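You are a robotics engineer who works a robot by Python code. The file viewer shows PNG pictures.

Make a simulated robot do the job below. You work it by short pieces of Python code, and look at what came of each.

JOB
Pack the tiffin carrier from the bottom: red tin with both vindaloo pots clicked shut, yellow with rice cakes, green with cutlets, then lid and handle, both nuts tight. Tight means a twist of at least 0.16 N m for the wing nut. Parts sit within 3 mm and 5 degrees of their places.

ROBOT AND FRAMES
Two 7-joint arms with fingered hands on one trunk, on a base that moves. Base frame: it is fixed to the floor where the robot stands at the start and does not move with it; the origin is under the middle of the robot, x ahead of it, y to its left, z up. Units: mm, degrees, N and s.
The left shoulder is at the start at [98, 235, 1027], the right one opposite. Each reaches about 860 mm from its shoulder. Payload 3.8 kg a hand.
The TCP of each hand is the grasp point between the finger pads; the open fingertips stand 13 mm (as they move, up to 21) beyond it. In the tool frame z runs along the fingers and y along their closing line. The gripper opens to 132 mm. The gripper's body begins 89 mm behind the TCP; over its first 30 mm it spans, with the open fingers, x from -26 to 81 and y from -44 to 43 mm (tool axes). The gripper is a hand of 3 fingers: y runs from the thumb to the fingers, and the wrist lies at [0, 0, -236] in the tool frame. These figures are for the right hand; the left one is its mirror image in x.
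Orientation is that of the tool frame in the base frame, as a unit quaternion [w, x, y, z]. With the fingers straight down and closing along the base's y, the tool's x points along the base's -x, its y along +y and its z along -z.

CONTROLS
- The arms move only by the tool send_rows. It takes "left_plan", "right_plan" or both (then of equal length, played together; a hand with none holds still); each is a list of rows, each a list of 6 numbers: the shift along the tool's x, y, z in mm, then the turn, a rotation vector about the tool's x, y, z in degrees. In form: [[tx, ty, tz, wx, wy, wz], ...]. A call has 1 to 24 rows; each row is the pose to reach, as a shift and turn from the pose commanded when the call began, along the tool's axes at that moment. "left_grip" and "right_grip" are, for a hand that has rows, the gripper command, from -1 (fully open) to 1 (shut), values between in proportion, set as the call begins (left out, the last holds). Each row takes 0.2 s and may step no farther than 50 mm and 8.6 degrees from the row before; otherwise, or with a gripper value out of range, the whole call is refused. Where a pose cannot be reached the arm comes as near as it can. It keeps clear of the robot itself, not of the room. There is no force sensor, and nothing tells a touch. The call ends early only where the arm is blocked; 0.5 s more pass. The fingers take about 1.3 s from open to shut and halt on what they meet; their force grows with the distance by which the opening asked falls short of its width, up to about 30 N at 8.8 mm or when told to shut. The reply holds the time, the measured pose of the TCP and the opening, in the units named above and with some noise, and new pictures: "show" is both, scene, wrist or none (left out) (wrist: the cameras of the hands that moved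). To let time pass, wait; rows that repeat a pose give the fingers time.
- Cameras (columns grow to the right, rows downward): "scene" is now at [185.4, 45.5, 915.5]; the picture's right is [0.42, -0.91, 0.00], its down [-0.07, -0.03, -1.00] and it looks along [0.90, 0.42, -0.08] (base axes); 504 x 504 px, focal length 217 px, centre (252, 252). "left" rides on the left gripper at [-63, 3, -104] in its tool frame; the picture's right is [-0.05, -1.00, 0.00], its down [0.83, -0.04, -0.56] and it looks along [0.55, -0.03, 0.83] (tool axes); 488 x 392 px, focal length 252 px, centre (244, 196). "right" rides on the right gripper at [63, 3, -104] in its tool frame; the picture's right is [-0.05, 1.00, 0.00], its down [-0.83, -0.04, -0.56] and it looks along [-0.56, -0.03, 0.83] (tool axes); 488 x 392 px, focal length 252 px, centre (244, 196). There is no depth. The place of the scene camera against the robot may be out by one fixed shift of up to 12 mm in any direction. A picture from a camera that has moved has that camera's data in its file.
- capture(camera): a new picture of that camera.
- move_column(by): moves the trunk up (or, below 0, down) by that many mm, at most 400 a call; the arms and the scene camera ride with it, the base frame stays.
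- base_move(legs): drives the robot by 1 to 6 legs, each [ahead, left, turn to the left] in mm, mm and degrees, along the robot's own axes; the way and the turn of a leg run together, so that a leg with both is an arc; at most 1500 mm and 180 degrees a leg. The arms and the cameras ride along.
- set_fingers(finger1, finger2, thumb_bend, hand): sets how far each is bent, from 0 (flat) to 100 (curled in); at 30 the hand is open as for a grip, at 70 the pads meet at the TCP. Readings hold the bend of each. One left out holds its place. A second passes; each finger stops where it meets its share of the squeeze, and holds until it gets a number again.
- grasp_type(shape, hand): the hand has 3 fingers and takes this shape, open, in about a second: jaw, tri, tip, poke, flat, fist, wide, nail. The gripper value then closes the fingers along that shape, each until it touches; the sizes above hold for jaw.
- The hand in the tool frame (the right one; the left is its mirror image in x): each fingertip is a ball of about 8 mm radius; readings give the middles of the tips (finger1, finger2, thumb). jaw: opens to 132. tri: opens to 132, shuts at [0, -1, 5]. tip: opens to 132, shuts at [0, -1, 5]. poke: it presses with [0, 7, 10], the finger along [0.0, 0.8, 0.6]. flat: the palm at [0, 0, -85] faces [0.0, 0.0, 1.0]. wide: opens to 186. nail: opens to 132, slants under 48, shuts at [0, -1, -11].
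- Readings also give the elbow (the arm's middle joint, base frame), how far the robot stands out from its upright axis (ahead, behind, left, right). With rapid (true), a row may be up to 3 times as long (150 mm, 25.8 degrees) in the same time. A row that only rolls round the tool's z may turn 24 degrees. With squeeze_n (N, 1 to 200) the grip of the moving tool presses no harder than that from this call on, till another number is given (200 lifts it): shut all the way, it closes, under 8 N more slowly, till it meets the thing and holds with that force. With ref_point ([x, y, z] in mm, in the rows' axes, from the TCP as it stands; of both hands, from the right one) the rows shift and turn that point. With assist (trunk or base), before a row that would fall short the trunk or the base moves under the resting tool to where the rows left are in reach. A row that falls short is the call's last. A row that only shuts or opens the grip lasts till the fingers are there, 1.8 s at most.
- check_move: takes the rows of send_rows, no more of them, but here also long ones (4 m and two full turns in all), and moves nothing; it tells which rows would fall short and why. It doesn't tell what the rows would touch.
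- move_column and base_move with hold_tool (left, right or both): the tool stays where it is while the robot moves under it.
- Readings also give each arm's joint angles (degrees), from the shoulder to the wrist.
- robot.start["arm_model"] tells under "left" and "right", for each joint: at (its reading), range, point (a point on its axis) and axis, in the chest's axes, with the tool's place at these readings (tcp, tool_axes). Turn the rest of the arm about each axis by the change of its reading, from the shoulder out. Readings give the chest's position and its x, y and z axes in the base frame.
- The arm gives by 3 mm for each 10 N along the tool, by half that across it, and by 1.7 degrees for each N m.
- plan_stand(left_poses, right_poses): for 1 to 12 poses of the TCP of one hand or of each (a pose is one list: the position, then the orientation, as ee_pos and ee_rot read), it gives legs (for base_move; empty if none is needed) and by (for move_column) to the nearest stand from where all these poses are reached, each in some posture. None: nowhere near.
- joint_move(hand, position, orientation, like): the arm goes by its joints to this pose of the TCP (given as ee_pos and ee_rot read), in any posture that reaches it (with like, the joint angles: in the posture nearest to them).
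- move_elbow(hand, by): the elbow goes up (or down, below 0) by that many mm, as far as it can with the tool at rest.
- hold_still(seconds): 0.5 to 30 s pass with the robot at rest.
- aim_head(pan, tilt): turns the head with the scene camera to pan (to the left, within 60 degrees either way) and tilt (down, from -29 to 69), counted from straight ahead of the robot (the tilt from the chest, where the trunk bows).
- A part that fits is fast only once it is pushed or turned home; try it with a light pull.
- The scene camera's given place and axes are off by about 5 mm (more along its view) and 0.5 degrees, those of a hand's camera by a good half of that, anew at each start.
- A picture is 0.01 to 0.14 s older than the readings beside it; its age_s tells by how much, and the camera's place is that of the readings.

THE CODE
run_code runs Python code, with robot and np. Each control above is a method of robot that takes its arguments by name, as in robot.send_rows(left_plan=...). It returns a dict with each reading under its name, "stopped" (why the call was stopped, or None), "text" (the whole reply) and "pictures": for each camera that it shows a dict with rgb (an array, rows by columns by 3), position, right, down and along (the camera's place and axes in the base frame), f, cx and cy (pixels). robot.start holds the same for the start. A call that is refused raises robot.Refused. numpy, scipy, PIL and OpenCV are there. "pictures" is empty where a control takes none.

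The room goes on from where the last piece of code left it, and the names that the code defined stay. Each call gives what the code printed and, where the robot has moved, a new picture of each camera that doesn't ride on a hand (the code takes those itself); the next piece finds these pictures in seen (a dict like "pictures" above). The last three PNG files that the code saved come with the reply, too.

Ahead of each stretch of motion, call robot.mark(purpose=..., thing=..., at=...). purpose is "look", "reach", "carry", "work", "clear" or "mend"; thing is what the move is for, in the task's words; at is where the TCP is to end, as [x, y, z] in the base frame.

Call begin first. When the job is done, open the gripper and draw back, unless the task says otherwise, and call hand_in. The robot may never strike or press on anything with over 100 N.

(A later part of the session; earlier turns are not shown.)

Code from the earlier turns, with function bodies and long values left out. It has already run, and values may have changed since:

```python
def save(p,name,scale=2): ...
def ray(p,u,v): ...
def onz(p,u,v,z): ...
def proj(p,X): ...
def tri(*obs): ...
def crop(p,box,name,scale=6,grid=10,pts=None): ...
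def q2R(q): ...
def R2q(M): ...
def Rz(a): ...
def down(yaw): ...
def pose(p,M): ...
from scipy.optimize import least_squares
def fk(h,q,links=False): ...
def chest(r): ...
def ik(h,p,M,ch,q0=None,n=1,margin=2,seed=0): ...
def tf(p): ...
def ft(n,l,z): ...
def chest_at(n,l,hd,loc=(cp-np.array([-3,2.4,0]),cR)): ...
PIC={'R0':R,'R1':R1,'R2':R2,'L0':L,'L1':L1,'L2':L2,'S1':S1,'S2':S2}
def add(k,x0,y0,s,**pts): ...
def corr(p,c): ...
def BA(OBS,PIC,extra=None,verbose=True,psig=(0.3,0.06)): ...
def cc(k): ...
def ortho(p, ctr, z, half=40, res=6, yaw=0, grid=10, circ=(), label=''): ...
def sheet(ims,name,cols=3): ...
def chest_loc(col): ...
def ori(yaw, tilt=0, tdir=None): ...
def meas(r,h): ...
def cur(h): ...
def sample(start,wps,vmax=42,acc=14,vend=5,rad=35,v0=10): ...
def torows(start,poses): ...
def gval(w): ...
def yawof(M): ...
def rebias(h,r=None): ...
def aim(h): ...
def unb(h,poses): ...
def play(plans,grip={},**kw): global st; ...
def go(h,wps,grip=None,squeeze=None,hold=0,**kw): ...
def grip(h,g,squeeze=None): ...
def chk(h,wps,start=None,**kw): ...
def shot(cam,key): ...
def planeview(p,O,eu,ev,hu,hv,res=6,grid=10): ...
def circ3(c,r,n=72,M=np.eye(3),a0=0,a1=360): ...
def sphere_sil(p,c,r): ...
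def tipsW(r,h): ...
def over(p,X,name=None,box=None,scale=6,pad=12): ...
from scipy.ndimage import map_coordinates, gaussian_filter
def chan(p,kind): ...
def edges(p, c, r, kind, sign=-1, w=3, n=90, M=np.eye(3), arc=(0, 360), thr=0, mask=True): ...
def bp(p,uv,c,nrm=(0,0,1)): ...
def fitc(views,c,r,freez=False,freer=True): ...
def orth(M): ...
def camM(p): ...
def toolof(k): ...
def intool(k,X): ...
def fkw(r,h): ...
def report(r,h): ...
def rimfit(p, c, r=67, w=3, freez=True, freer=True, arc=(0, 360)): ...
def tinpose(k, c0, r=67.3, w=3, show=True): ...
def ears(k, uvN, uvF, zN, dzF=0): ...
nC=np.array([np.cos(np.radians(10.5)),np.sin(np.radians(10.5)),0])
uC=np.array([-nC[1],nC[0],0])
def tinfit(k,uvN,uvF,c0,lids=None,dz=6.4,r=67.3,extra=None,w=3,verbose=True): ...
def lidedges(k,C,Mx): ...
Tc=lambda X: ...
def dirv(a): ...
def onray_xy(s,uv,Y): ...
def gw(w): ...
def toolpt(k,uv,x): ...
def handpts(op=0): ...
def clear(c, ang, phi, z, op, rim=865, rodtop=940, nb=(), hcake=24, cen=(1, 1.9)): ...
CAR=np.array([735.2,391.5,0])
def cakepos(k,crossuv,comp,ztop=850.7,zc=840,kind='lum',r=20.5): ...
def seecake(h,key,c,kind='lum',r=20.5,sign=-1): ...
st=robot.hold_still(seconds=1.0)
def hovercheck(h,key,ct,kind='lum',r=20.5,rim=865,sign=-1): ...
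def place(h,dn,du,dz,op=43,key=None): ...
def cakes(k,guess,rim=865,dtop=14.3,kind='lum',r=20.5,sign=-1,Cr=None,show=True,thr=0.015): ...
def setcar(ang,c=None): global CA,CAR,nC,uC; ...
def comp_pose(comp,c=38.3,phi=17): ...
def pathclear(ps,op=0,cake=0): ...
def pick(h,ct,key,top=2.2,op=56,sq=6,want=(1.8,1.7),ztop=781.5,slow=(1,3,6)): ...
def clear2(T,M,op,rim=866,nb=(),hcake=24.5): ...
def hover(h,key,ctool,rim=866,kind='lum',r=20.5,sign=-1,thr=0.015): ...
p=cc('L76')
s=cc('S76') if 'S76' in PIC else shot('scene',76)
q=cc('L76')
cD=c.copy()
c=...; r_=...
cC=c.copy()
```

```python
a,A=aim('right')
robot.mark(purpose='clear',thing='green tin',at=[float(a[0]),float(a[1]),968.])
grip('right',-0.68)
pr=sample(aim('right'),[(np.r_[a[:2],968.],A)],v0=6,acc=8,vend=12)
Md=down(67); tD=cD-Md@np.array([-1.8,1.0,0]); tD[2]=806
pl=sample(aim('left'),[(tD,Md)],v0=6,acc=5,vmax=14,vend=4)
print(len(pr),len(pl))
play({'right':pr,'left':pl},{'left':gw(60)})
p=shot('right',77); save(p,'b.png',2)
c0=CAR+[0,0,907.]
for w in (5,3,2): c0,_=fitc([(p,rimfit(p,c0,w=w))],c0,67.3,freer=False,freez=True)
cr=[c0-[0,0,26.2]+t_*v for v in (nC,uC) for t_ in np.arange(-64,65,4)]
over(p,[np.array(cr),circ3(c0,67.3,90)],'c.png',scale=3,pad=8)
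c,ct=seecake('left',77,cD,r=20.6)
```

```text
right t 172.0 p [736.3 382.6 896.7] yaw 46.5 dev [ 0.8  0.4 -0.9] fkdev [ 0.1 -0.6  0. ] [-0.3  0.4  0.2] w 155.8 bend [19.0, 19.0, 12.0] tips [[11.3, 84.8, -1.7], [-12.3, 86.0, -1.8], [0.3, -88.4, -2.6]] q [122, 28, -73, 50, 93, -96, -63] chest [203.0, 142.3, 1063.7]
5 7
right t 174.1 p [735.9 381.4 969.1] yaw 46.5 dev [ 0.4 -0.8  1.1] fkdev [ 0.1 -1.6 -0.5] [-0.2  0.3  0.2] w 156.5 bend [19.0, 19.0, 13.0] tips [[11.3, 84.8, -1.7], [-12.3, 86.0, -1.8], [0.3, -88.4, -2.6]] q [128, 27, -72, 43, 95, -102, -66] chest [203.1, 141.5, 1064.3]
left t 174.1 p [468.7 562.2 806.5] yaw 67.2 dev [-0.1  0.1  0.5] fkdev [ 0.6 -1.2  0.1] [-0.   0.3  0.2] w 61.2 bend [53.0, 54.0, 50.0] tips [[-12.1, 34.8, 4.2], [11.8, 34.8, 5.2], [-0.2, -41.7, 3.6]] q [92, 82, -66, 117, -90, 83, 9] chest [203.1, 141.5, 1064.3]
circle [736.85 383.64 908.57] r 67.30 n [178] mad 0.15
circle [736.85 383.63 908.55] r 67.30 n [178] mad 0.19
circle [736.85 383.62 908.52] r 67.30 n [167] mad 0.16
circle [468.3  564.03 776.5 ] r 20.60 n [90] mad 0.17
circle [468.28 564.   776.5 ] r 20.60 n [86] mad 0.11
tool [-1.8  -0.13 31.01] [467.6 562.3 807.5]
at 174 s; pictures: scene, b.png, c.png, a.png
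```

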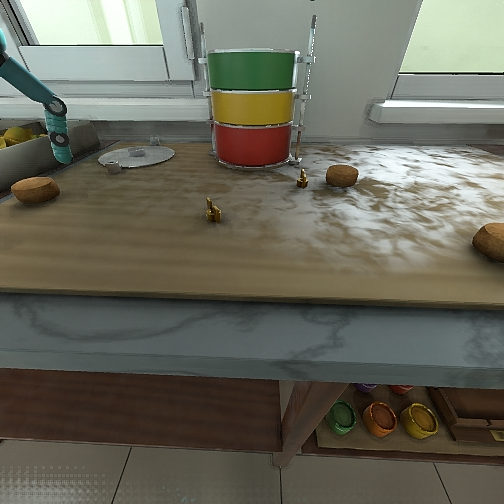

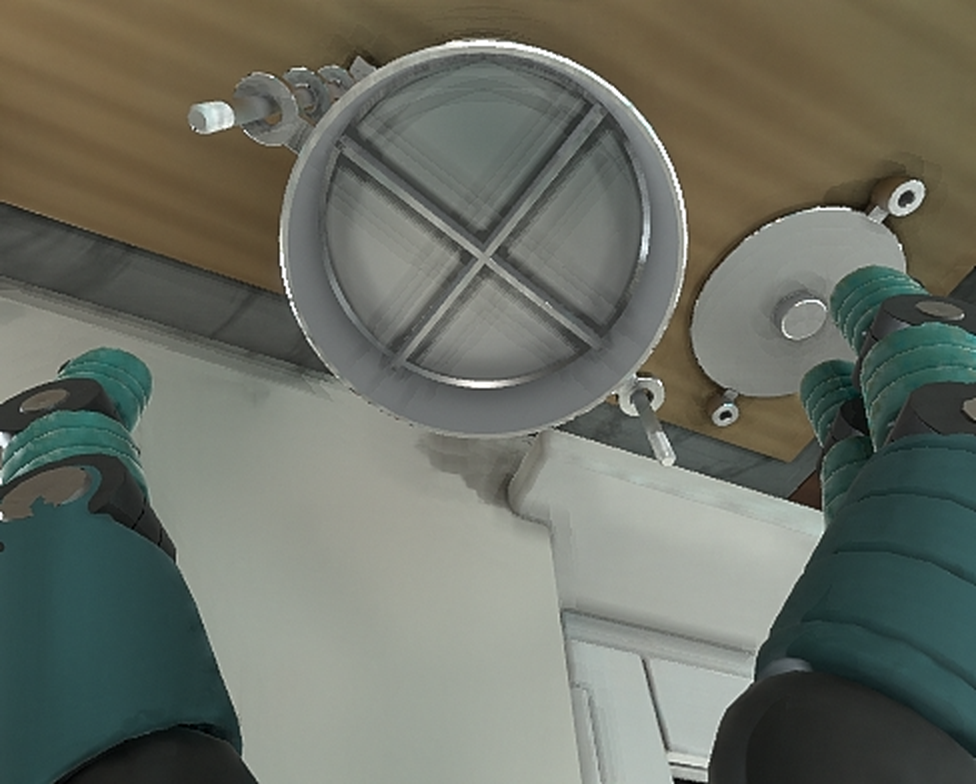

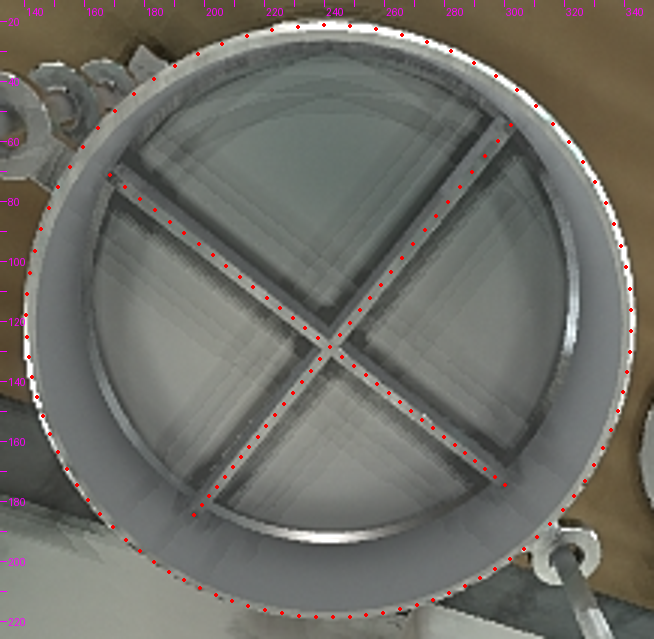

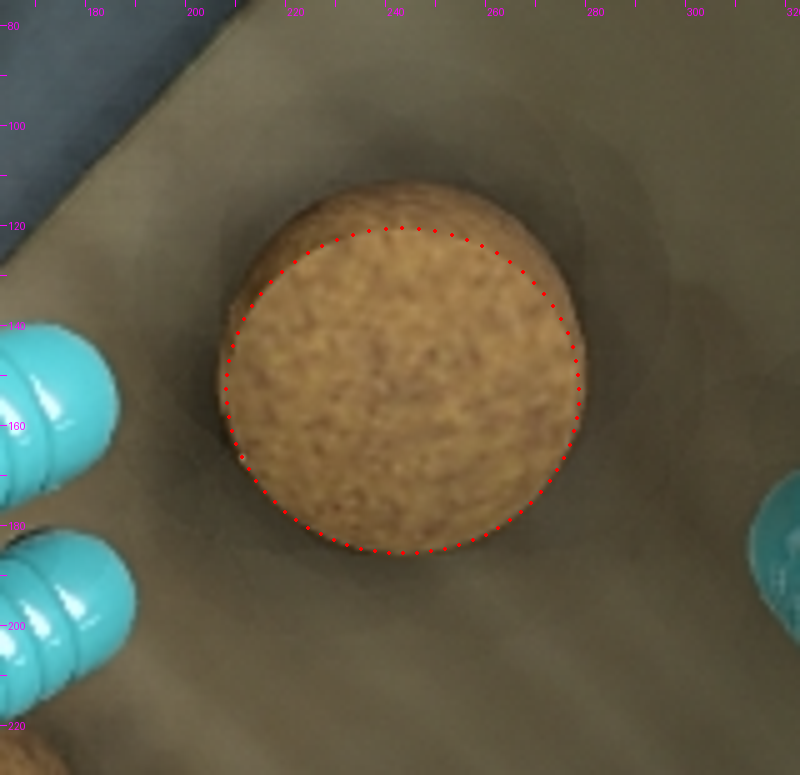

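```python
cA=np.array([580.1,60.9,776.5]); Ma=down(-30); tA=cA-Ma@np.array([1.8,1.0,0]); tA[2]=806
wps=[(np.array([680.,270,968]),down(20),50),(np.r_[tA[:2],850],down(-28),35),(tA,Ma)]
ps=sample(aim('right'),wps,v0=12)
print([pathclear(ps[i:i+2],max(10,60-12*i)) for i in range(len(ps)-1)]); chk('right',wps)
robot.mark(purpose='reach',thing='cutlet',at=[float(tA[0]),float(tA[1]),778.])
play({'right':ps},{'right':gw(60)})
cAm,ctA=seecake('right',78,cA,r=20.6); 
import shutil; shutil.copy('a.png','b.png')
c,ct=seecake('left',78,cD,r=20.6)
```

```text
[34.5, 23.3, 27.8, 56.0, 58.9, 71.3, 88.1, 110.6, 139.0, 171.6, 203.7, 220.4, 222.9, 223.0]
15 rows; max err 0.0 end q [ 99.  88. -76. 141.  88. -78.  42.] min [  99.   29.  -76.   49.   88. -101.  -61.] max [128.  90. -69. 141. 103. -78.  42.]
every row is in reach
right fingertips at the last pose, as now bent (base frame): [[614.0, 139.0, 809.0], [634.0, 127.0, 809.0], [537.0, -18.0, 811.0]]
right t 177.5 p [580.8  57.5 808.2] yaw -30.1 dev [-0.4 -1.6  2.2] fkdev [ 0.5 -1.8  1.1] [-0.3  0.3 -0.1] w 59.8 bend [52.0, 52.0, 52.0] tips [[12.6, 38.2, 5.4], [-12.2, 37.6, 4.9], [0.1, -38.8, 3.8]] q [99, 89, -75, 141, 89, -78, 42] chest [204.5, 142.3, 1063.7]
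circle [580.98  61.34 776.5 ] r 20.60 n [89] mad 0.17
circle [580.96  61.38 776.5 ] r 20.60 n [87] mad 0.16
tool [ 2.42  2.88 30.27] [581.7  57.8 806.8]
circle [468.37 564.08 776.5 ] r 20.60 n [90] mad 0.16
circle [468.36 564.07 776.5 ] r 20.60 n [87] mad 0.10
tool [-1.88 -0.06 31.22] [467.7 562.3 807.7]
at 178 s; pictures: scene, b.png, a.png
```

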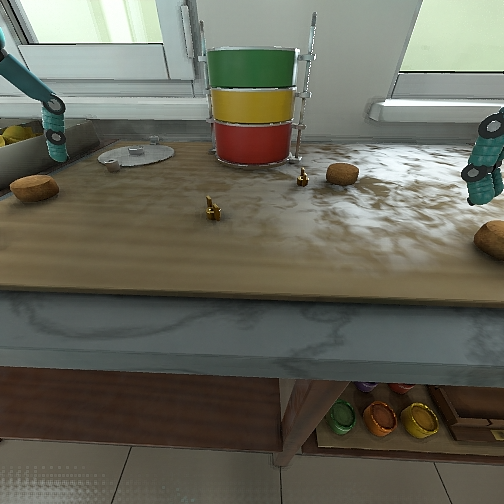

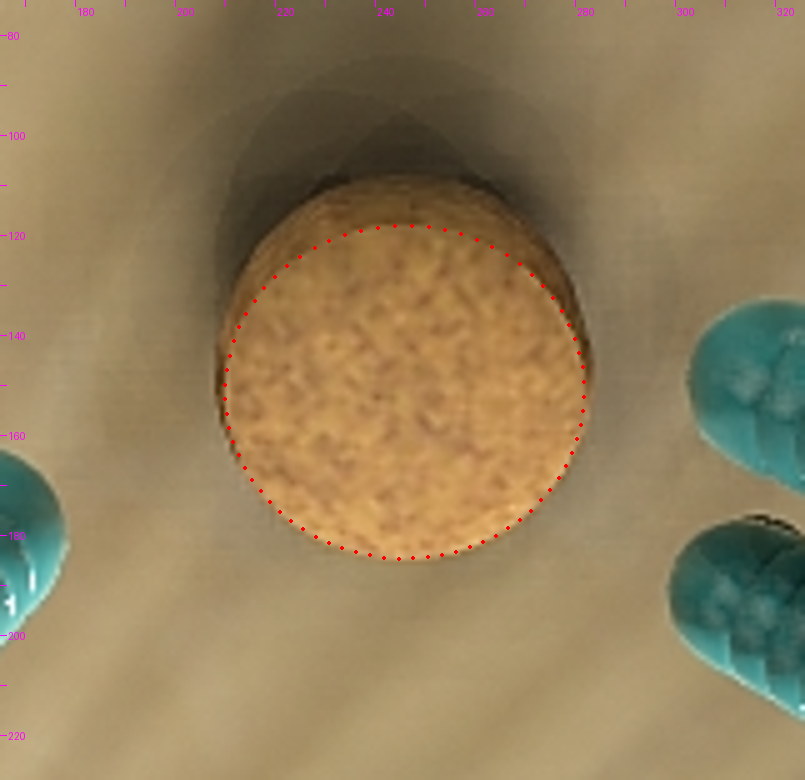

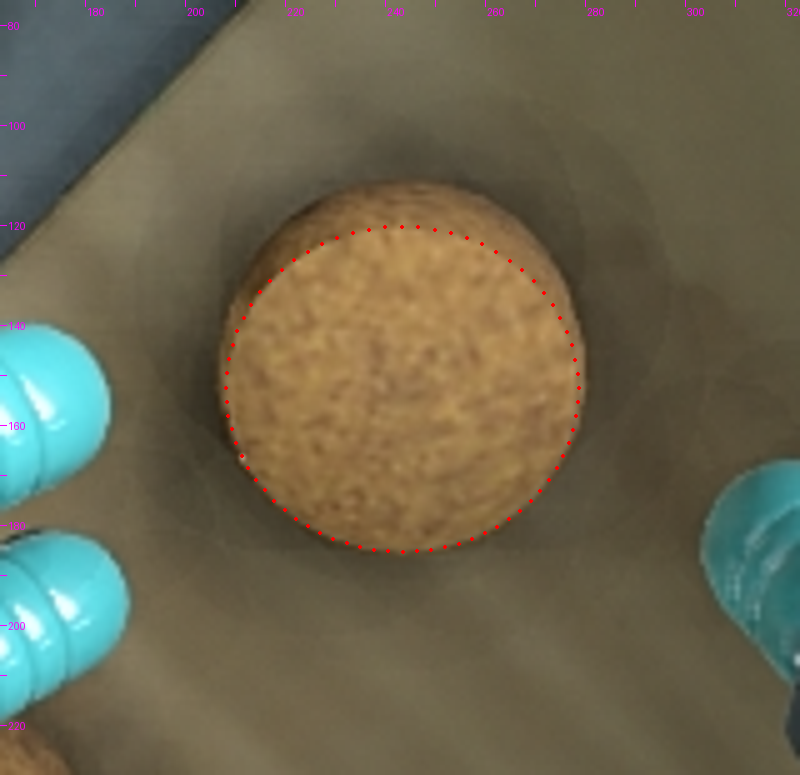

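```python
q1,q2=cc('L76'),cc('L78')
C,r_=fitc([(q1,edges(q1,cD,20.6,'lum',w=2,thr=.015)),(q2,edges(q2,c,20.6,'lum',w=2,thr=.015))],c,20.6,freez=True,freer=True)
fitc([(q2,edges(q2,c,20.6,'lum',w=2,thr=.015))],c,20.6); q3=cc('R78'); fitc([(q3,edges(q3,cAm,20.6,'lum',w=2,thr=.015))],cAm,20.6)
THING='cutlet'
robot.mark(purpose='reach',thing='cutlet',at=[float(c[0]),float(c[1]),778.])
pick('left',ct,79,top=1.4,op=57,sq=6,want=(-1.6,1.0),ztop=776.5)
p=shot('left',80); tp,tM=toolof('L80'); c=tp+tM@np.array([-1.6,0.8,1.4])
for w in (4,2): c,_=fitc([(p,edges(p,c,20.6,'lum',w=w,thr=.015))],c,20.6,freer=False,freez=True)
print(intool('L80',c)); over(p,[circ3(c,20.6)],'a.png',scale=5,pad=45)
```

```text
circle [468.54 564.4  777.25] r 20.57 n [85, 88] mad 0.18
circle [468.34 564.05 776.5 ] r 20.60 n [88] mad 0.12
circle [580.95  61.37 776.5 ] r 20.71 n [88] mad 0.09
left t 179.4 p [469.1 561.5 775.8] yaw 67.2 dev [-0.8 -0.5 -0.4] fkdev [-0.3 -1.9  0.4] [-0.   0.3  0.2] w 56.7 bend [53.0, 53.0, 53.0] tips [[-12.1, 36.5, 5.1], [11.8, 36.2, 5.4], [0.3, -36.4, 3.7]] q [89, 81, -67, 116, -93, 81, 10] chest [204.5, 142.4, 1063.7]
z 776.5 err -1.4
left t 180.7 p [468.9 561.5 776.1] yaw 67.2 dev [-1.  -0.5 -0.1] fkdev [-0.9 -2.   0.4] [-0.   0.3  0.2] w 37.1 bend [58.0, 60.0, 58.0] tips [[-12.0, 28.1, 6.0], [12.0, 24.4, 5.9], [0.0, -28.6, 3.9]] q [89, 81, -67, 116, -93, 81, 10] chest [204.5, 142.3, 1063.7]
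circle [469.87 563.31 776.8 ] r 20.60 n [63] mad 0.06
circle [469.87 563.28 776.76] r 20.60 n [71] mad 0.08
[-3.13331236 -1.49362522  0.83544013]
at 181 s; pictures: scene, a.png
```

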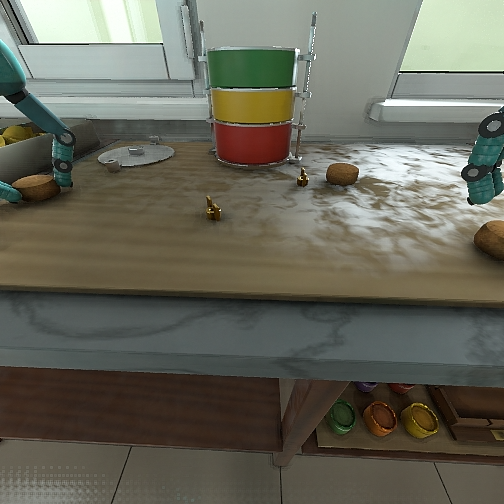

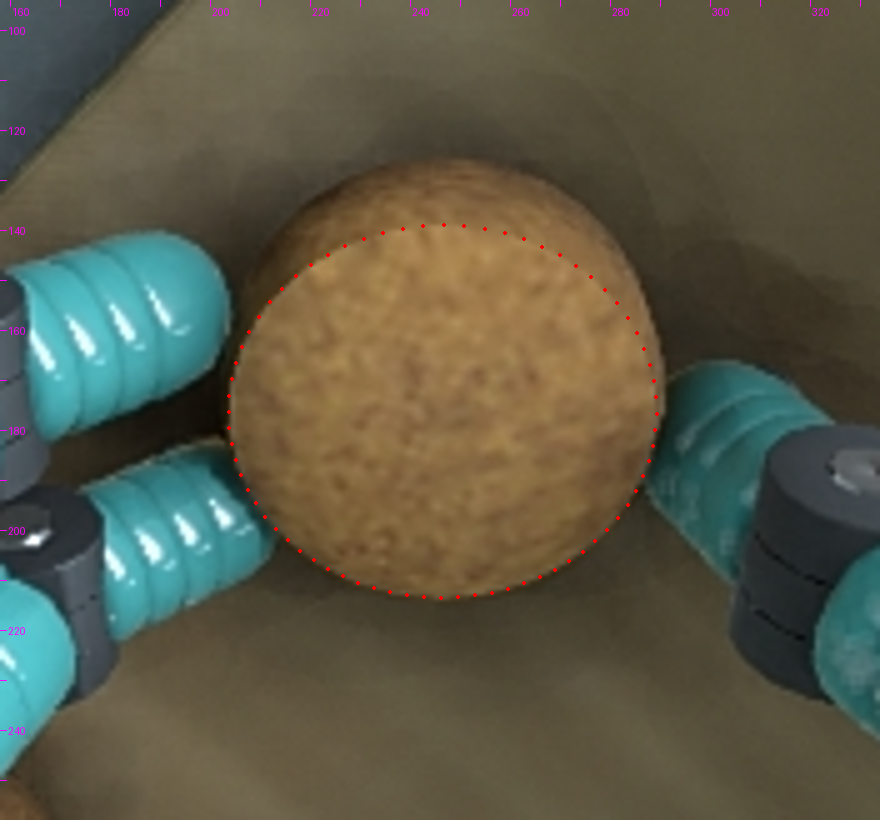

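```python
ctD=intool('L80',c)
c,ctA=seecake('right',80,cAm,r=20.6)
robot.mark(purpose='reach',thing='cutlet',at=[float(c[0]),float(c[1]),778.])
pick('right',ctA,81,top=1.8,op=57,sq=6,want=(1.4,1.0),ztop=776.8)
def held(h,key,ct0):
    p=shot(h,key); k=h[0].upper()+str(key); tp,tM=toolof(k); c=tp+tM@np.array(ct0)
    for w in (4,2): c,_=fitc([(p,edges(p,c,20.6,'lum',w=w,thr=.015))],c,20.6,freer=False,freez=True)
    print(intool(k,c)); over(p,[circ3(c,20.6)],'a.png',scale=5,pad=45); return intool(k,c)
ctA=held('right',82,[1.4,0.5,1.5])
```

```text
circle [580.91  61.41 776.5 ] r 20.60 n [84] mad 0.16
circle [580.88  61.43 776.5 ] r 20.60 n [87] mad 0.13
tool [ 2.4   2.73 30.59] [581.7  58.  807.1]
right t 182.7 p [580.7  59.1 778. ] yaw -30.1 dev [-0.5 -2.   0.8] fkdev [-0.6 -1.8  1.3] [-0.3  0.3 -0.1] w 57.2 bend [53.0, 53.0, 53.0] tips [[11.8, 35.6, 5.4], [-11.8, 35.7, 5.2], [-0.8, -38.1, 4.1]] q [95, 86, -77, 140, 83, -76, 43] chest [204.5, 142.4, 1063.7]
z 778.6 err -0.0
right t 184.0 p [580.6  59.2 778.3] yaw -30.1 dev [-0.6 -1.9  1.1] fkdev [ 0.4 -1.5  2.4] [-0.3  0.3 -0.1] w 36.7 bend [59.0, 58.0, 59.0] tips [[12.3, 26.9, 4.8], [-12.5, 27.2, 5.1], [0.7, -27.0, 3.4]] q [95, 86, -77, 140, 83, -76, 43] chest [204.5, 142.4, 1063.7]
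circle [580.92  62.75 778.2 ] r 20.60 n [64] mad 0.09
circle [580.99  62.77 778.15] r 20.60 n [70] mad 0.06
[0.8555801  1.4042936  1.30928105]
at 184 s; pictures: scene, a.png
```

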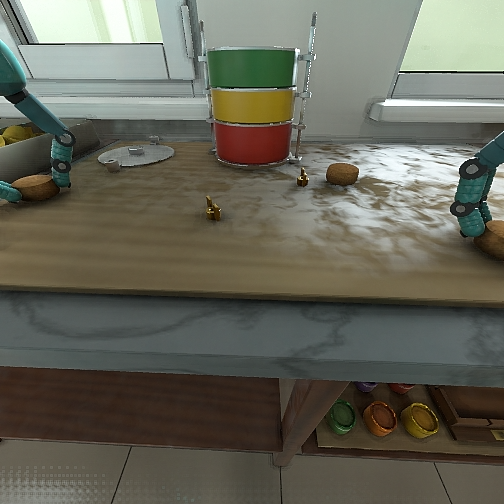

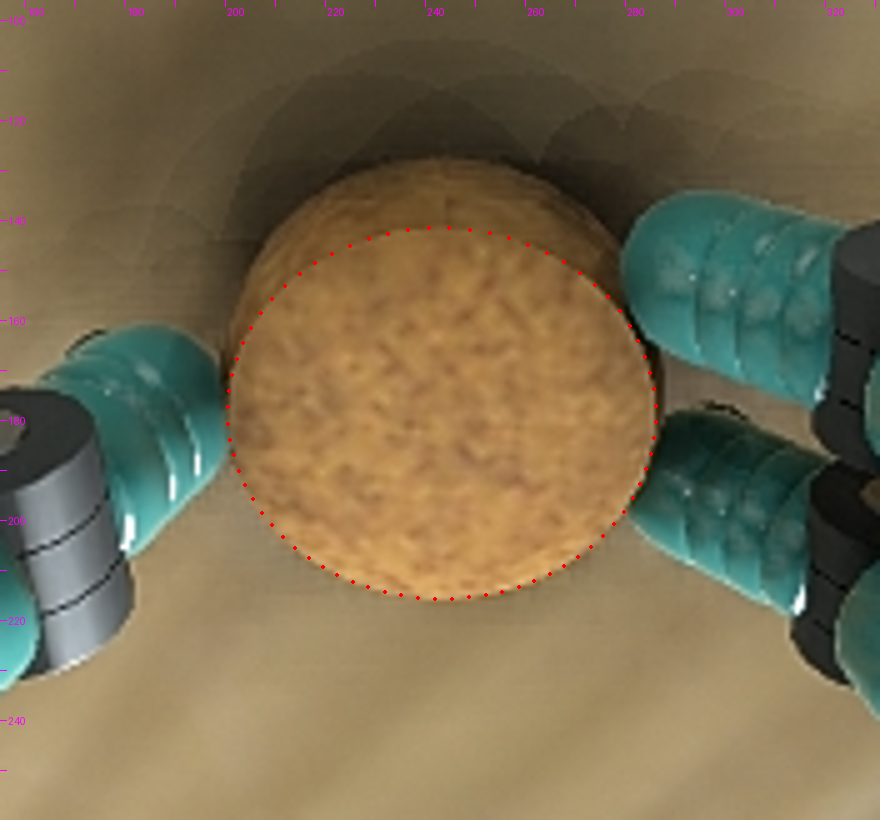

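```python
def tinclear(ps,rim=907,low=21):
    # lowest point of cutlet over the green tin's wall ring
    m=1e9
    for i in range(len(ps)-1):
        for f in np.linspace(0,1,8):
            p_=ps[i][0]*(1-f)+ps[i+1][0]*f; r=np.linalg.norm(p_[:2]-CAR[:2])
            if r>44: m=min(m,np.hypot(max(r-68.3-36,0),max(p_[2]-low-rim,0)))
    return round(m,1)
X,yaw=comp_pose(45); Mp=down(yaw); t=X-Mp@ctD; t[2]=928
a,A=aim('left')
wps=[(a+[0,0,45],A,25),(CAR-120*nC+35*uC+[0,0,948],Mp,40),(t-14*nC-8*uC+[0,0,17],Mp,15),(t,Mp)]
ps=sample((a,A),wps,v0=7,acc=12,vend=4)
print(pathclear([(a,A)]+ps,0,2),tinclear(ps))
for p_,M_ in ps: print(p_.round(0),round(yawof(M_)))
chk('left',wps)
```

```text
15.1 16.8
[470. 562. 783.] 67
[470. 562. 800.] 67
[476. 556. 824.] 67
[497. 533. 845.] 67
[520. 509. 865.] 67
[543. 485. 885.] 67
[566. 461. 905.] 67
[588. 436. 925.] 67
[614. 417. 941.] 67
[648. 407. 947.] 67
[684. 405. 946.] 67
[715. 403. 946.] 67
[738. 402. 945.] 67
[751. 406. 938.] 67
[757. 410. 931.] 67
[759. 411. 928.] 67
15 rows; max err 0.0 end q [127.  18. -71.  25. -90.  99. -14.] min [ 90.  18. -71.  25. -92.  81. -14.] max [127.  82. -64. 117. -83. 102.  21.]
every row is in reach
left fingertips at the last pose, as now bent (base frame): [[739.0, 432.0, 923.0], [733.0, 409.0, 922.0], [784.0, 400.0, 923.0]]
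at 184 s; pictures: scene
```

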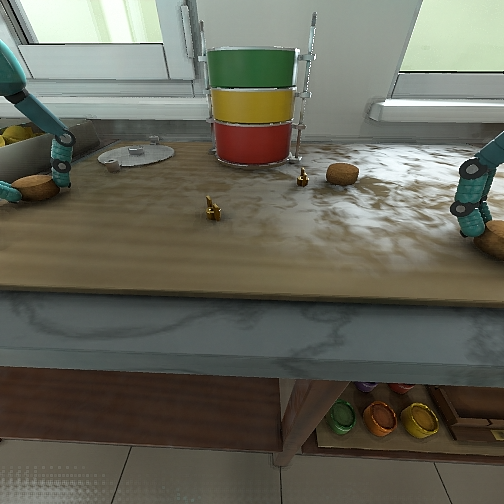

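```python
ar,Ar=aim('right')
pr=sample((ar,Ar),[(ar+[0,0,45],Ar,25),(np.array([600.,170,905]),down(-72))],v0=6,acc=5,vmax=24,vend=4)
print(len(pr),len(ps))
robot.mark(purpose='carry',thing='cutlet',at=[float(t[0]),float(t[1]),909.])
play({'left':ps,'right':pr})
print(hover('left',83,ctD,rim=907,r=20.6)); save(PIC['L83'],'b.png',2)
```

```text
17 16
left t 187.7 p [758.  411.9 926.1] yaw 66.7 dev [-1.1  0.9 -1.9] fkdev [-2.1  1.4 -1.9] [ 0.1 -0.2 -0.1] w 36.8 bend [58.0, 61.0, 59.0] tips [[-11.7, 26.3, 4.8], [12.4, 22.7, 4.4], [-0.4, -27.2, 4.3]] q [126, 18, -70, 26, -92, 99, -13] chest [202.6, 143.3, 1064.8]
right t 187.7 p [600.9 170.7 906.7] yaw -71.9 dev [0.9 0.7 1.7] fkdev [0.5 1.2 0.8] [-0.3  0.4  0.1] w 36.3 bend [59.0, 58.0, 59.0] tips [[12.4, 26.4, 6.0], [-12.5, 27.2, 5.1], [0.7, -27.0, 3.4]] q [116, 70, -71, 123, 103, -91, 87] chest [202.6, 143.3, 1064.8]
circle [758.98 415.18 926.51] r 20.60 n [63] mad 1.03
circle [738.89 385.13 905.94] r 67.30 n [126] mad 0.17
cake tool [-3.33 -0.89  0.84] vs tin n 22.5 u 28.3 tcp above rim 21.4
(np.float64(22.53022335796005), np.float64(28.26134839530284), np.float64(21.38858895199212))
at 188 s; pictures: scene, a.png, b.png
```

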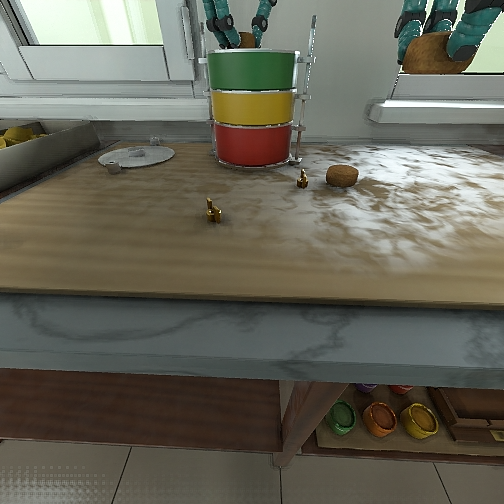

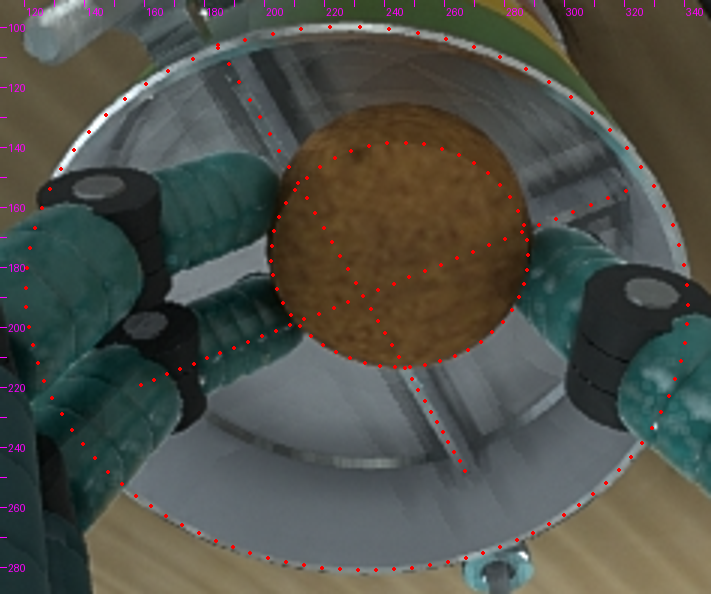

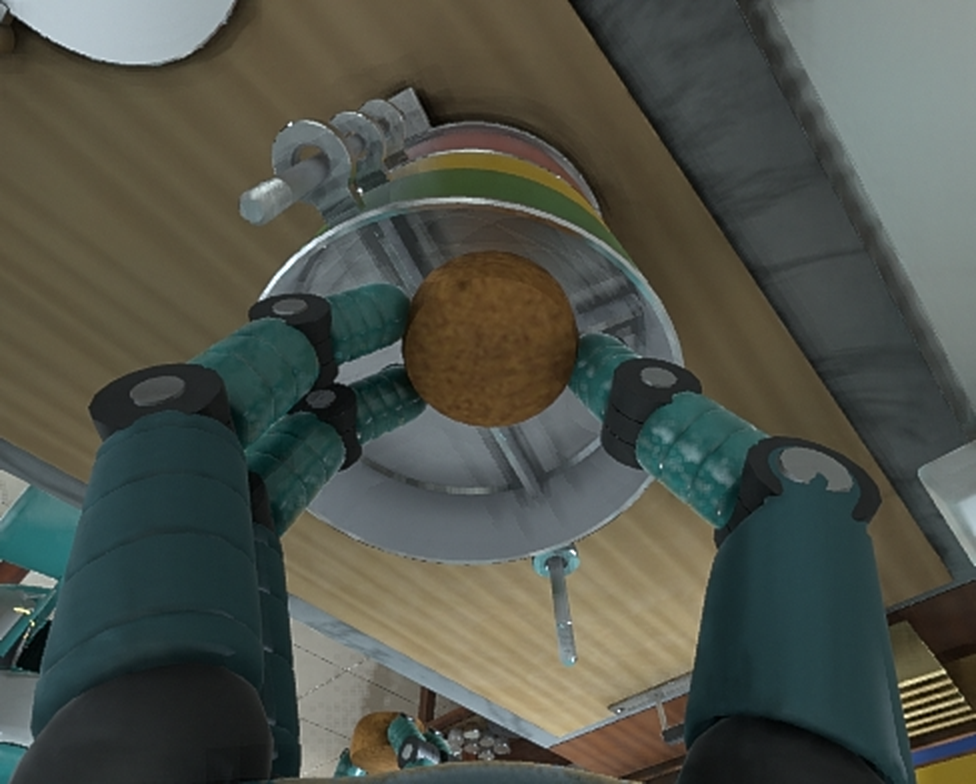

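```python
X,yaw=comp_pose(45); M=down(yaw)
print([clear2(np.r_[(X-M@ctD)[:2],907+dz],M,2.0,rim=907)[:2] for dz in (2,0,-2,-4,-6)])
p=place('left',4.2,-0.9,21.6,op=42.5,key=84)
def cuts(k,guess,rim=907,dtop=19.8,Cr0=None):
    q=cc(k); Cr=CAR+[0,0,rim] if Cr0 is None else np.array(Cr0,float)
    for w in (6,3,2): Cr,_=fitc([(q,rimfit(q,Cr,w=w))],Cr,67.3,freer=False,freez=True)
    out=[];X=[]
    for n_,u_ in guess:
        c=Cr+n_*nC+u_*uC-[0,0,dtop+8]
        for w in (5,2): c,_=fitc([(q,edges(q,c,22.6,'rb',sign=-1,thr=0.01,w=w))],c,22.6,freer=False)
        d=c-Cr; out.append((round(d@nC,1),round(d@uC,1))); X.append(c)
    print(out)
    cr=[Cr-[0,0,26.2]+t_*v for v in (nC,uC) for t_ in np.arange(-64,65,4)]
    over(q,[circ3(x,22.6,48) for x in X]+[circ3(x+[0,0,8],20.6,30) for x in X]+[np.array(cr),circ3(Cr,67.3,90)],'a.png',scale=4,pad=8)
    return out,X,Cr
_=cuts('L84',[(27,27)],Cr0=[739,385,906]); save(p,'b.png',2)
```

```text
[[2.0, 15.1], [0.6, 15.1], [-1.1, 15.1], [-3.0, 15.1], [-3.0, 15.1]]
left t 188.8 p [762.5 409.7 906. ] yaw 66.8 dev [-0.9 -0.7 -0.4] fkdev [-1.   0.3 -1. ] [ 0.1 -0.2  0. ] w 36.8 bend [58.0, 61.0, 59.0] tips [[-11.7, 26.3, 4.8], [12.4, 22.7, 4.4], [-0.4, -27.2, 4.3]] q [125, 16, -70, 22, -92, 97, -15] chest [202.6, 143.3, 1064.8]
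left t 189.8 p [762.5 409.6 906.3] yaw 66.8 dev [-0.9 -0.8 -0.1] fkdev [-0.9 -0.2 -0.8] [ 0.1 -0.2  0. ] w 42.1 bend [57.0, 58.0, 57.0] tips [[-12.0, 29.3, 4.9], [12.4, 27.6, 5.0], [0.4, -30.0, 3.9]] q [125, 16, -70, 22, -92, 97, -15] chest [202.6, 143.2, 1064.8]
circle [737.42 384.11 907.45] r 67.30 n [103] mad 0.22
circle [737.36 384.15 907.49] r 67.30 n [109] mad 0.24
circle [737.29 384.09 907.43] r 67.30 n [125] mad 0.25
circle [759.53 408.35 879.63] r 22.60 n [55] mad 0.28
circle [759.14 407.56 879.63] r 22.60 n [86] mad 0.19
[(np.float64(23.7), np.float64(21.6))]
at 190 s; pictures: scene, a.png, b.png
```

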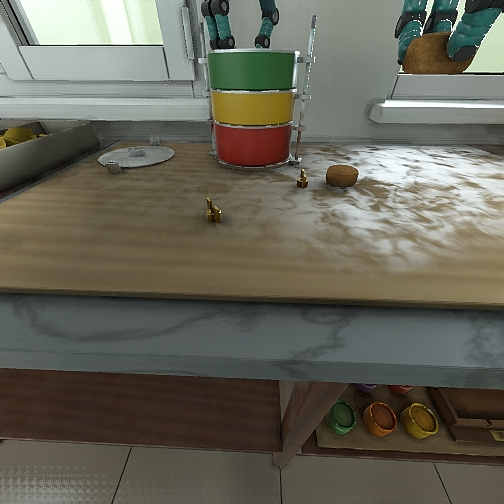

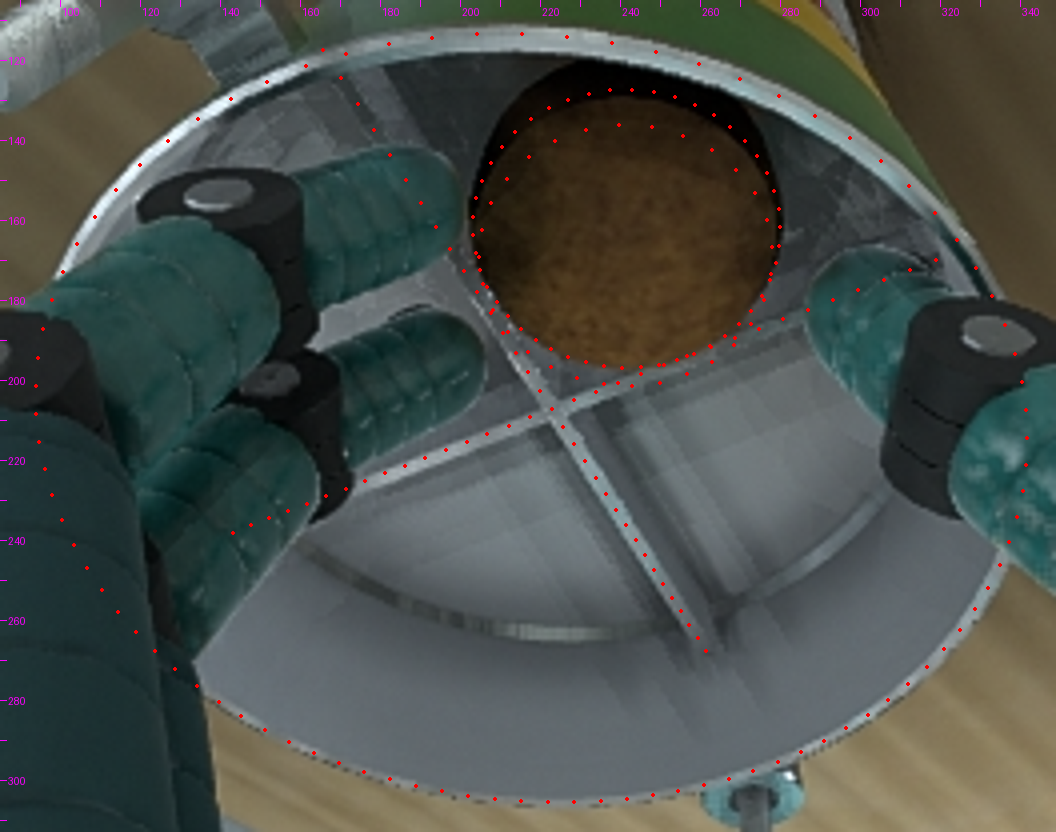

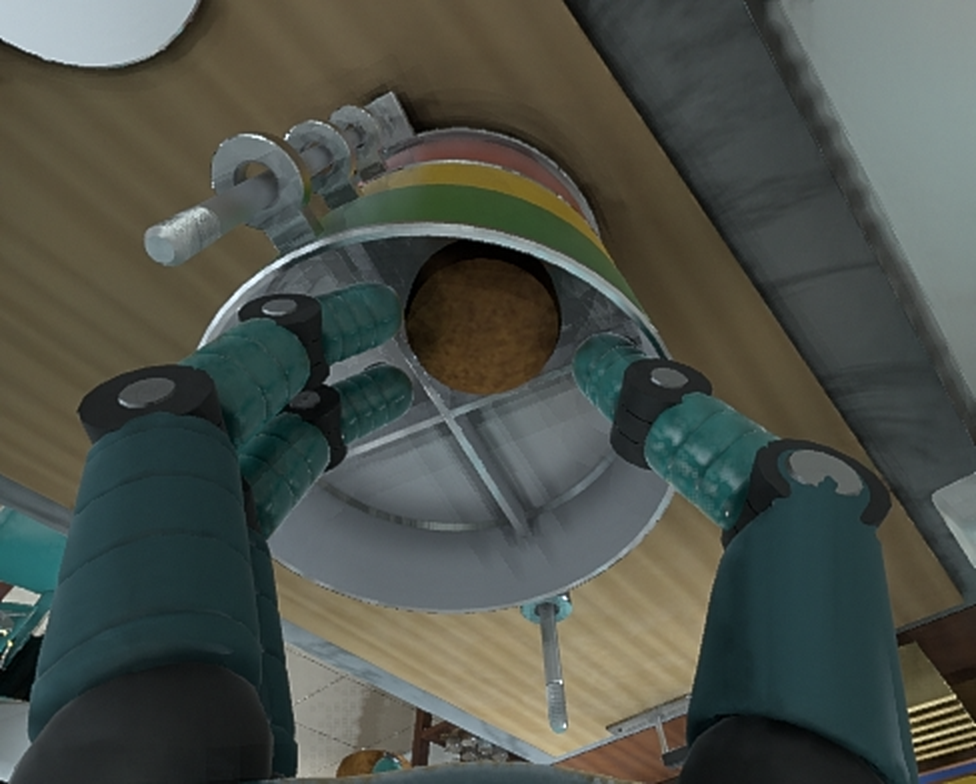

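```python
from scipy.spatial import ConvexHull
PROF=[(0,20.6),(-2.4,21.5),(-4.75,22.1),(-9.5,22.6),(-14.25,22.1),(-19,20.6)]
def sil(q,c):
    P=np.vstack([circ3(np.array(c)+[0,0,z],r,72) for z,r in PROF]); uv=proj(q,P); h=ConvexHull(uv); return uv[h.vertices],P[h.vertices]
def cutfit(q,c,w=(5,3,2),arcmask=None):
    C=gaussian_filter(chan(q,'rb'),0.6); L=gaussian_filter(chan(q,'lum'),0.6); T=chan(q,'teal'); c=np.array(c,float)
    for ww in w:
        uv,P=sil(q,c); E=[]
        for X in P:
            d=X-c; d[2]=0; d/=np.linalg.norm(d)
            if X[2]<c[2]-10: continue      # lower belly merges with its shadow
            t=np.arange(-ww,ww+.01,.1); u=proj(q,X+t[:,None]*d); co=[u[:,1]-.5,u[:,0]-.5]
            if (map_coordinates(T,co,order=1)>0.12).any(): continue
            g=-np.gradient(map_coordinates(C,co,order=3),t); k=g.argmax()
            if 0<k<len(t)-1 and g[k]>0.01: E.append((d[0],d[1],t[k]))
        E=np.array(E); s_=least_squares(lambda x:E[:,:2]@x-E[:,2],[0,0],loss='cauchy',f_scale=.3); c[:2]+=s_.x
    return c,len(E),np.median(abs(s_.fun))
def cuts(k,guess,rim=907,dtop=19.8,Cr0=None):
    q=cc(k); Cr=CAR+[0,0,rim] if Cr0 is None else np.array(Cr0,float)
    for w in (6,3,2): Cr,_=fitc([(q,rimfit(q,Cr,w=w))],Cr,67.3,freer=False,freez=True)
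    out=[];X=[]
    for n_,u_ in guess:
        c,n,m=cutfit(q,Cr+n_*nC+u_*uC-[0,0,dtop])
        d=c-Cr; out.append((round(d@nC,1),round(d@uC,1),n,round(m,2))); X.append(c)
    print(out)
    cr=[Cr-[0,0,26.2]+t_*v for v in (nC,uC) for t_ in np.arange(-64,65,4)]
    over(q,[sil(q,x)[1] for x in X]+[circ3(x,20.6,30) for x in X]+[np.array(cr),circ3(Cr,67.3,90)],'a.png',scale=4,pad=8)
    return out,X,Cr
_=cuts('L84',[(27,27)],Cr0=[737.3,384,907.4])
```

```text
circle [737.28 384.15 907.51] r 67.30 n [104] mad 0.28
circle [737.46 384.16 907.48] r 67.30 n [110] mad 0.27
circle [737.32 384.11 907.44] r 67.30 n [126] mad 0.24
[(np.float64(25.1), np.float64(24.5), 54, np.float64(0.1))]
at 190 s; pictures: a.png
```

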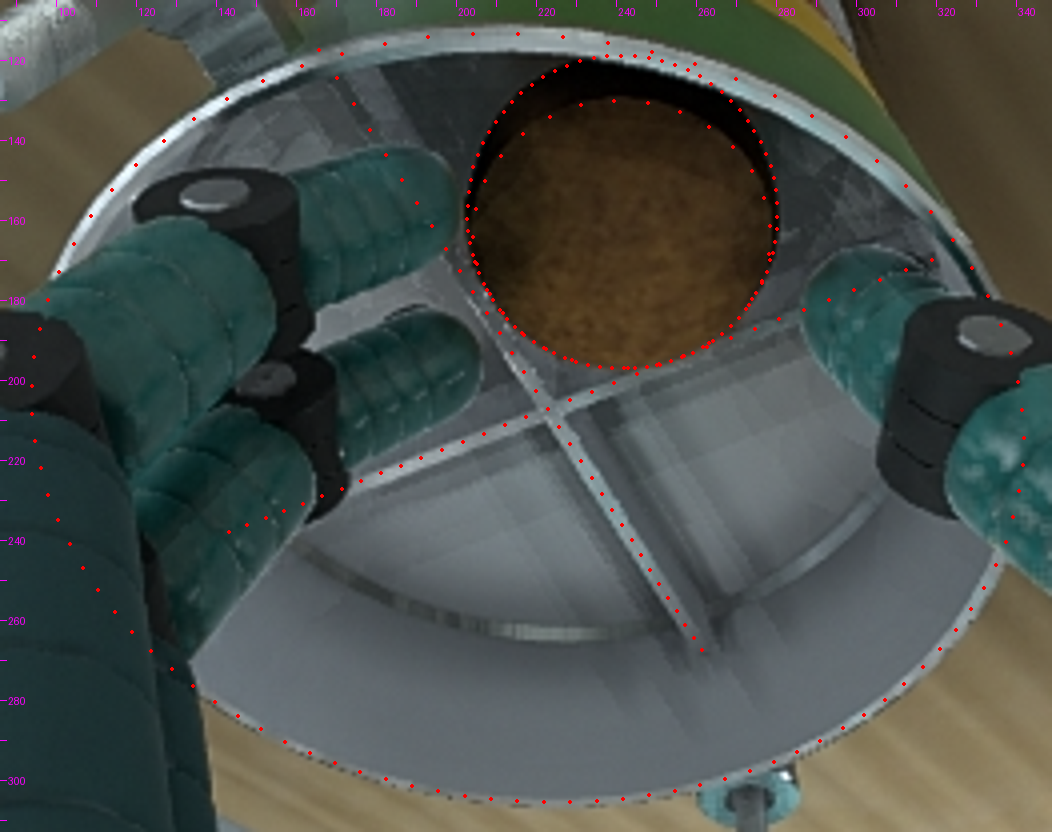

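```python
def body(h,p,M):
    sx=1 if h=='right' else -1
    P=[((0,0,-z),50) for z in (40,90,130,170,210,240)]+[((sx*70,0,-110),32),((sx*45,0,-120),35),((0,35,-10),22),((0,-35,-10),18)]
    return np.array([p+M@np.array(x) for x,_ in P]),np.array([r for _,r in P])
def handgap(pl,pr):
    n=max(len(pl),len(pr)); out=[]
    for i in range(n):
        a,ra=body('left',*pl[min(i,len(pl)-1)]); b,rb=body('right',*pr[min(i,len(pr)-1)])
        out.append(int((np.linalg.norm(a[:,None]-b[None],axis=2)-ra[:,None]-rb[None]).min()))
    return out
a,A=aim('left'); Mc=down(10); tC=cC-Mc@np.array([-1.0,1.0,0]); tC[2]=806
wl=[(a-3*nC-2*uC+[0,0,36],A,14),(CAR-120*nC+25*uC+[0,0,945],down(55),40),(np.r_[tC[:2],850],down(12),35),(tC,Mc)]
pl=sample((a,A),wl,v0=7,acc=12,vend=5)
X,yaw=comp_pose(225,c=39.3); Mp=down(yaw); t=X-Mp@ctA; t[2]=928
ar,Ar=aim('right')
wr=[(CAR-115*nC-75*uC+[0,0,950],down(yaw+10),40),(t-6*nC+[0,0,20],Mp,15),(t,Mp)]
pr=sample((ar,Ar),wr,v0=7,acc=10,vmax=32,vend=4); pr=[(ar,Ar)]*max(0,len(pl)-len(pr))+pr
print(len(pl),len(pr),handgap(pl,pr)); print(pathclear([(a,A)]+pl,4),tinclear(pl,low=18),pathclear(pr,0,2),tinclear(pr))
chk('left',wl); chk('right',wr)
```

```text
17 17 [171, 169, 154, 126, 97, 68, 54, 59, 78, 109, 147, 184, 212, 229, 234, 236, 237]
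13.9 17.9 9.3 13.6
16 rows; max err 0.0 end q [ 96.  95. -75. 140. -91.  76. -35.] min [ 96.  14. -76.  17. -92.  76. -35.] max [128.  96. -70. 141. -78.  99.   8.]
every row is in reach
left fingertips at the last pose, as now bent (base frame): [[378.0, 545.0, 801.0], [355.0, 540.0, 801.0], [377.0, 485.0, 802.0]]
11 rows; max err 0.0 end q [125.  37. -78.  66. 100. -94. 105.] min [116.  37. -78.  66. 100. -96.  89.] max [127.  69. -71. 123. 104. -91. 112.]
right hand would fall short: row 9, 10, 11 (row 9: the arm would meet the other arm; short by 18.0 mm and 2.0 degrees; the last pose is in reach with the trunk moved by -100.0 mm; with assist the robot looks for a place from which the rows are in reach)
right fingertips at the last pose, as now bent (base frame): [[739.0, 354.0, 922.0], [731.0, 331.0, 923.0], [686.0, 364.0, 924.0]]
at 190 s; pictures: scene
```

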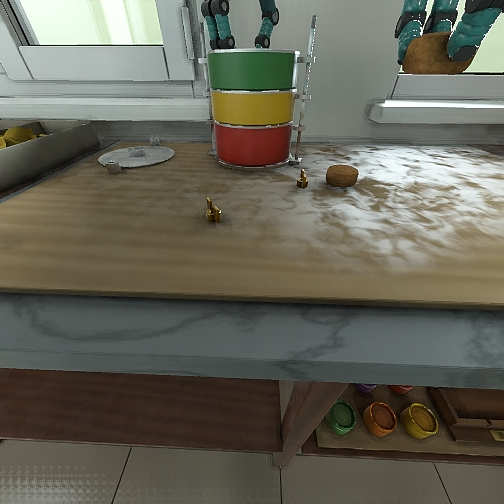

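```python
pr2=[(ar,Ar)]*2+pr
print(handgap(pl,pr2))
robot.mark(purpose='carry',thing='cutlet',at=[float(t[0]),float(t[1]),909.])
play({'left':pl,'right':pr2})
def hover2(h,key,ct,Cr0=None):
    p=shot(h,key); k=h[0].upper()+str(key); tp,tM=toolof(k)
    c,n,m=cutfit(p,tp+tM@np.array(ct),w=(3,2))
    Cr=CAR+[0,0,907] if Cr0 is None else np.array(Cr0,float)
    for w in (6,3,2): Cr,_=fitc([(p,rimfit(p,Cr,w=w))],Cr,67.3,freer=False,freez=True)
    d=c-Cr; print('tool',intool(k,c).round(2),n,m,'vs tin n %.1f u %.1f'%(d@nC,d@uC),'tcp above rim %.1f'%(tp[2]-Cr[2]))
    cr=[Cr-[0,0,26.2]+t_*v for v in (nC,uC) for t_ in np.arange(-64,65,4)]
    over(p,[sil(p,c)[1],np.array(cr),circ3(Cr,67.3,90)],'a.png',scale=3,pad=8); return d@nC,d@uC,tp[2]-Cr[2]
hv=hover2('right',85,ctA); save(PIC['R85'],'b.png',2)
```

```text
[171, 169, 154, 126, 103, 90, 89, 95, 105, 123, 150, 178, 206, 219, 225, 231, 235, 236, 237]
left t 194.2 p [373.2 515.  806.7] yaw 10.2 dev [ 1.6 -0.4  0.7] fkdev [0.4 0.1 0.1] [0.1 0.  0.2] w 42.5 bend [57.0, 57.0, 57.0] tips [[-12.0, 29.3, 4.9], [12.0, 28.2, 5.1], [0.4, -30.0, 3.9]] q [84, 93, -61, 140, -92, 80, -35] chest [202.5, 143.2, 1064.9]
right t 194.2 p [710.9 354.8 928.5] yaw -113.4 dev [0.9 1.1 0.5] fkdev [ 1.   1.  -0.5] [-0.1 -0.1 -0.2] w 36.7 bend [59.0, 59.0, 59.0] tips [[12.4, 26.4, 6.0], [-12.5, 27.2, 5.1], [0.0, -28.0, 4.5]] q [125, 36, -77, 66, 100, -95, 105] chest [202.5, 143.2, 1064.9]
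circle [740.6  388.3  908.95] r 67.30 n [82] mad 0.09
circle [740.59 388.27 908.97] r 67.30 n [73] mad 0.09
circle [740.6  388.3  908.97] r 67.30 n [70] mad 0.10
tool [0.83 1.14 1.31] 39 0.09980458211704712 vs tin n -29.7 u -31.0 tcp above rim 19.9
at 194 s; pictures: scene, a.png, b.png
```

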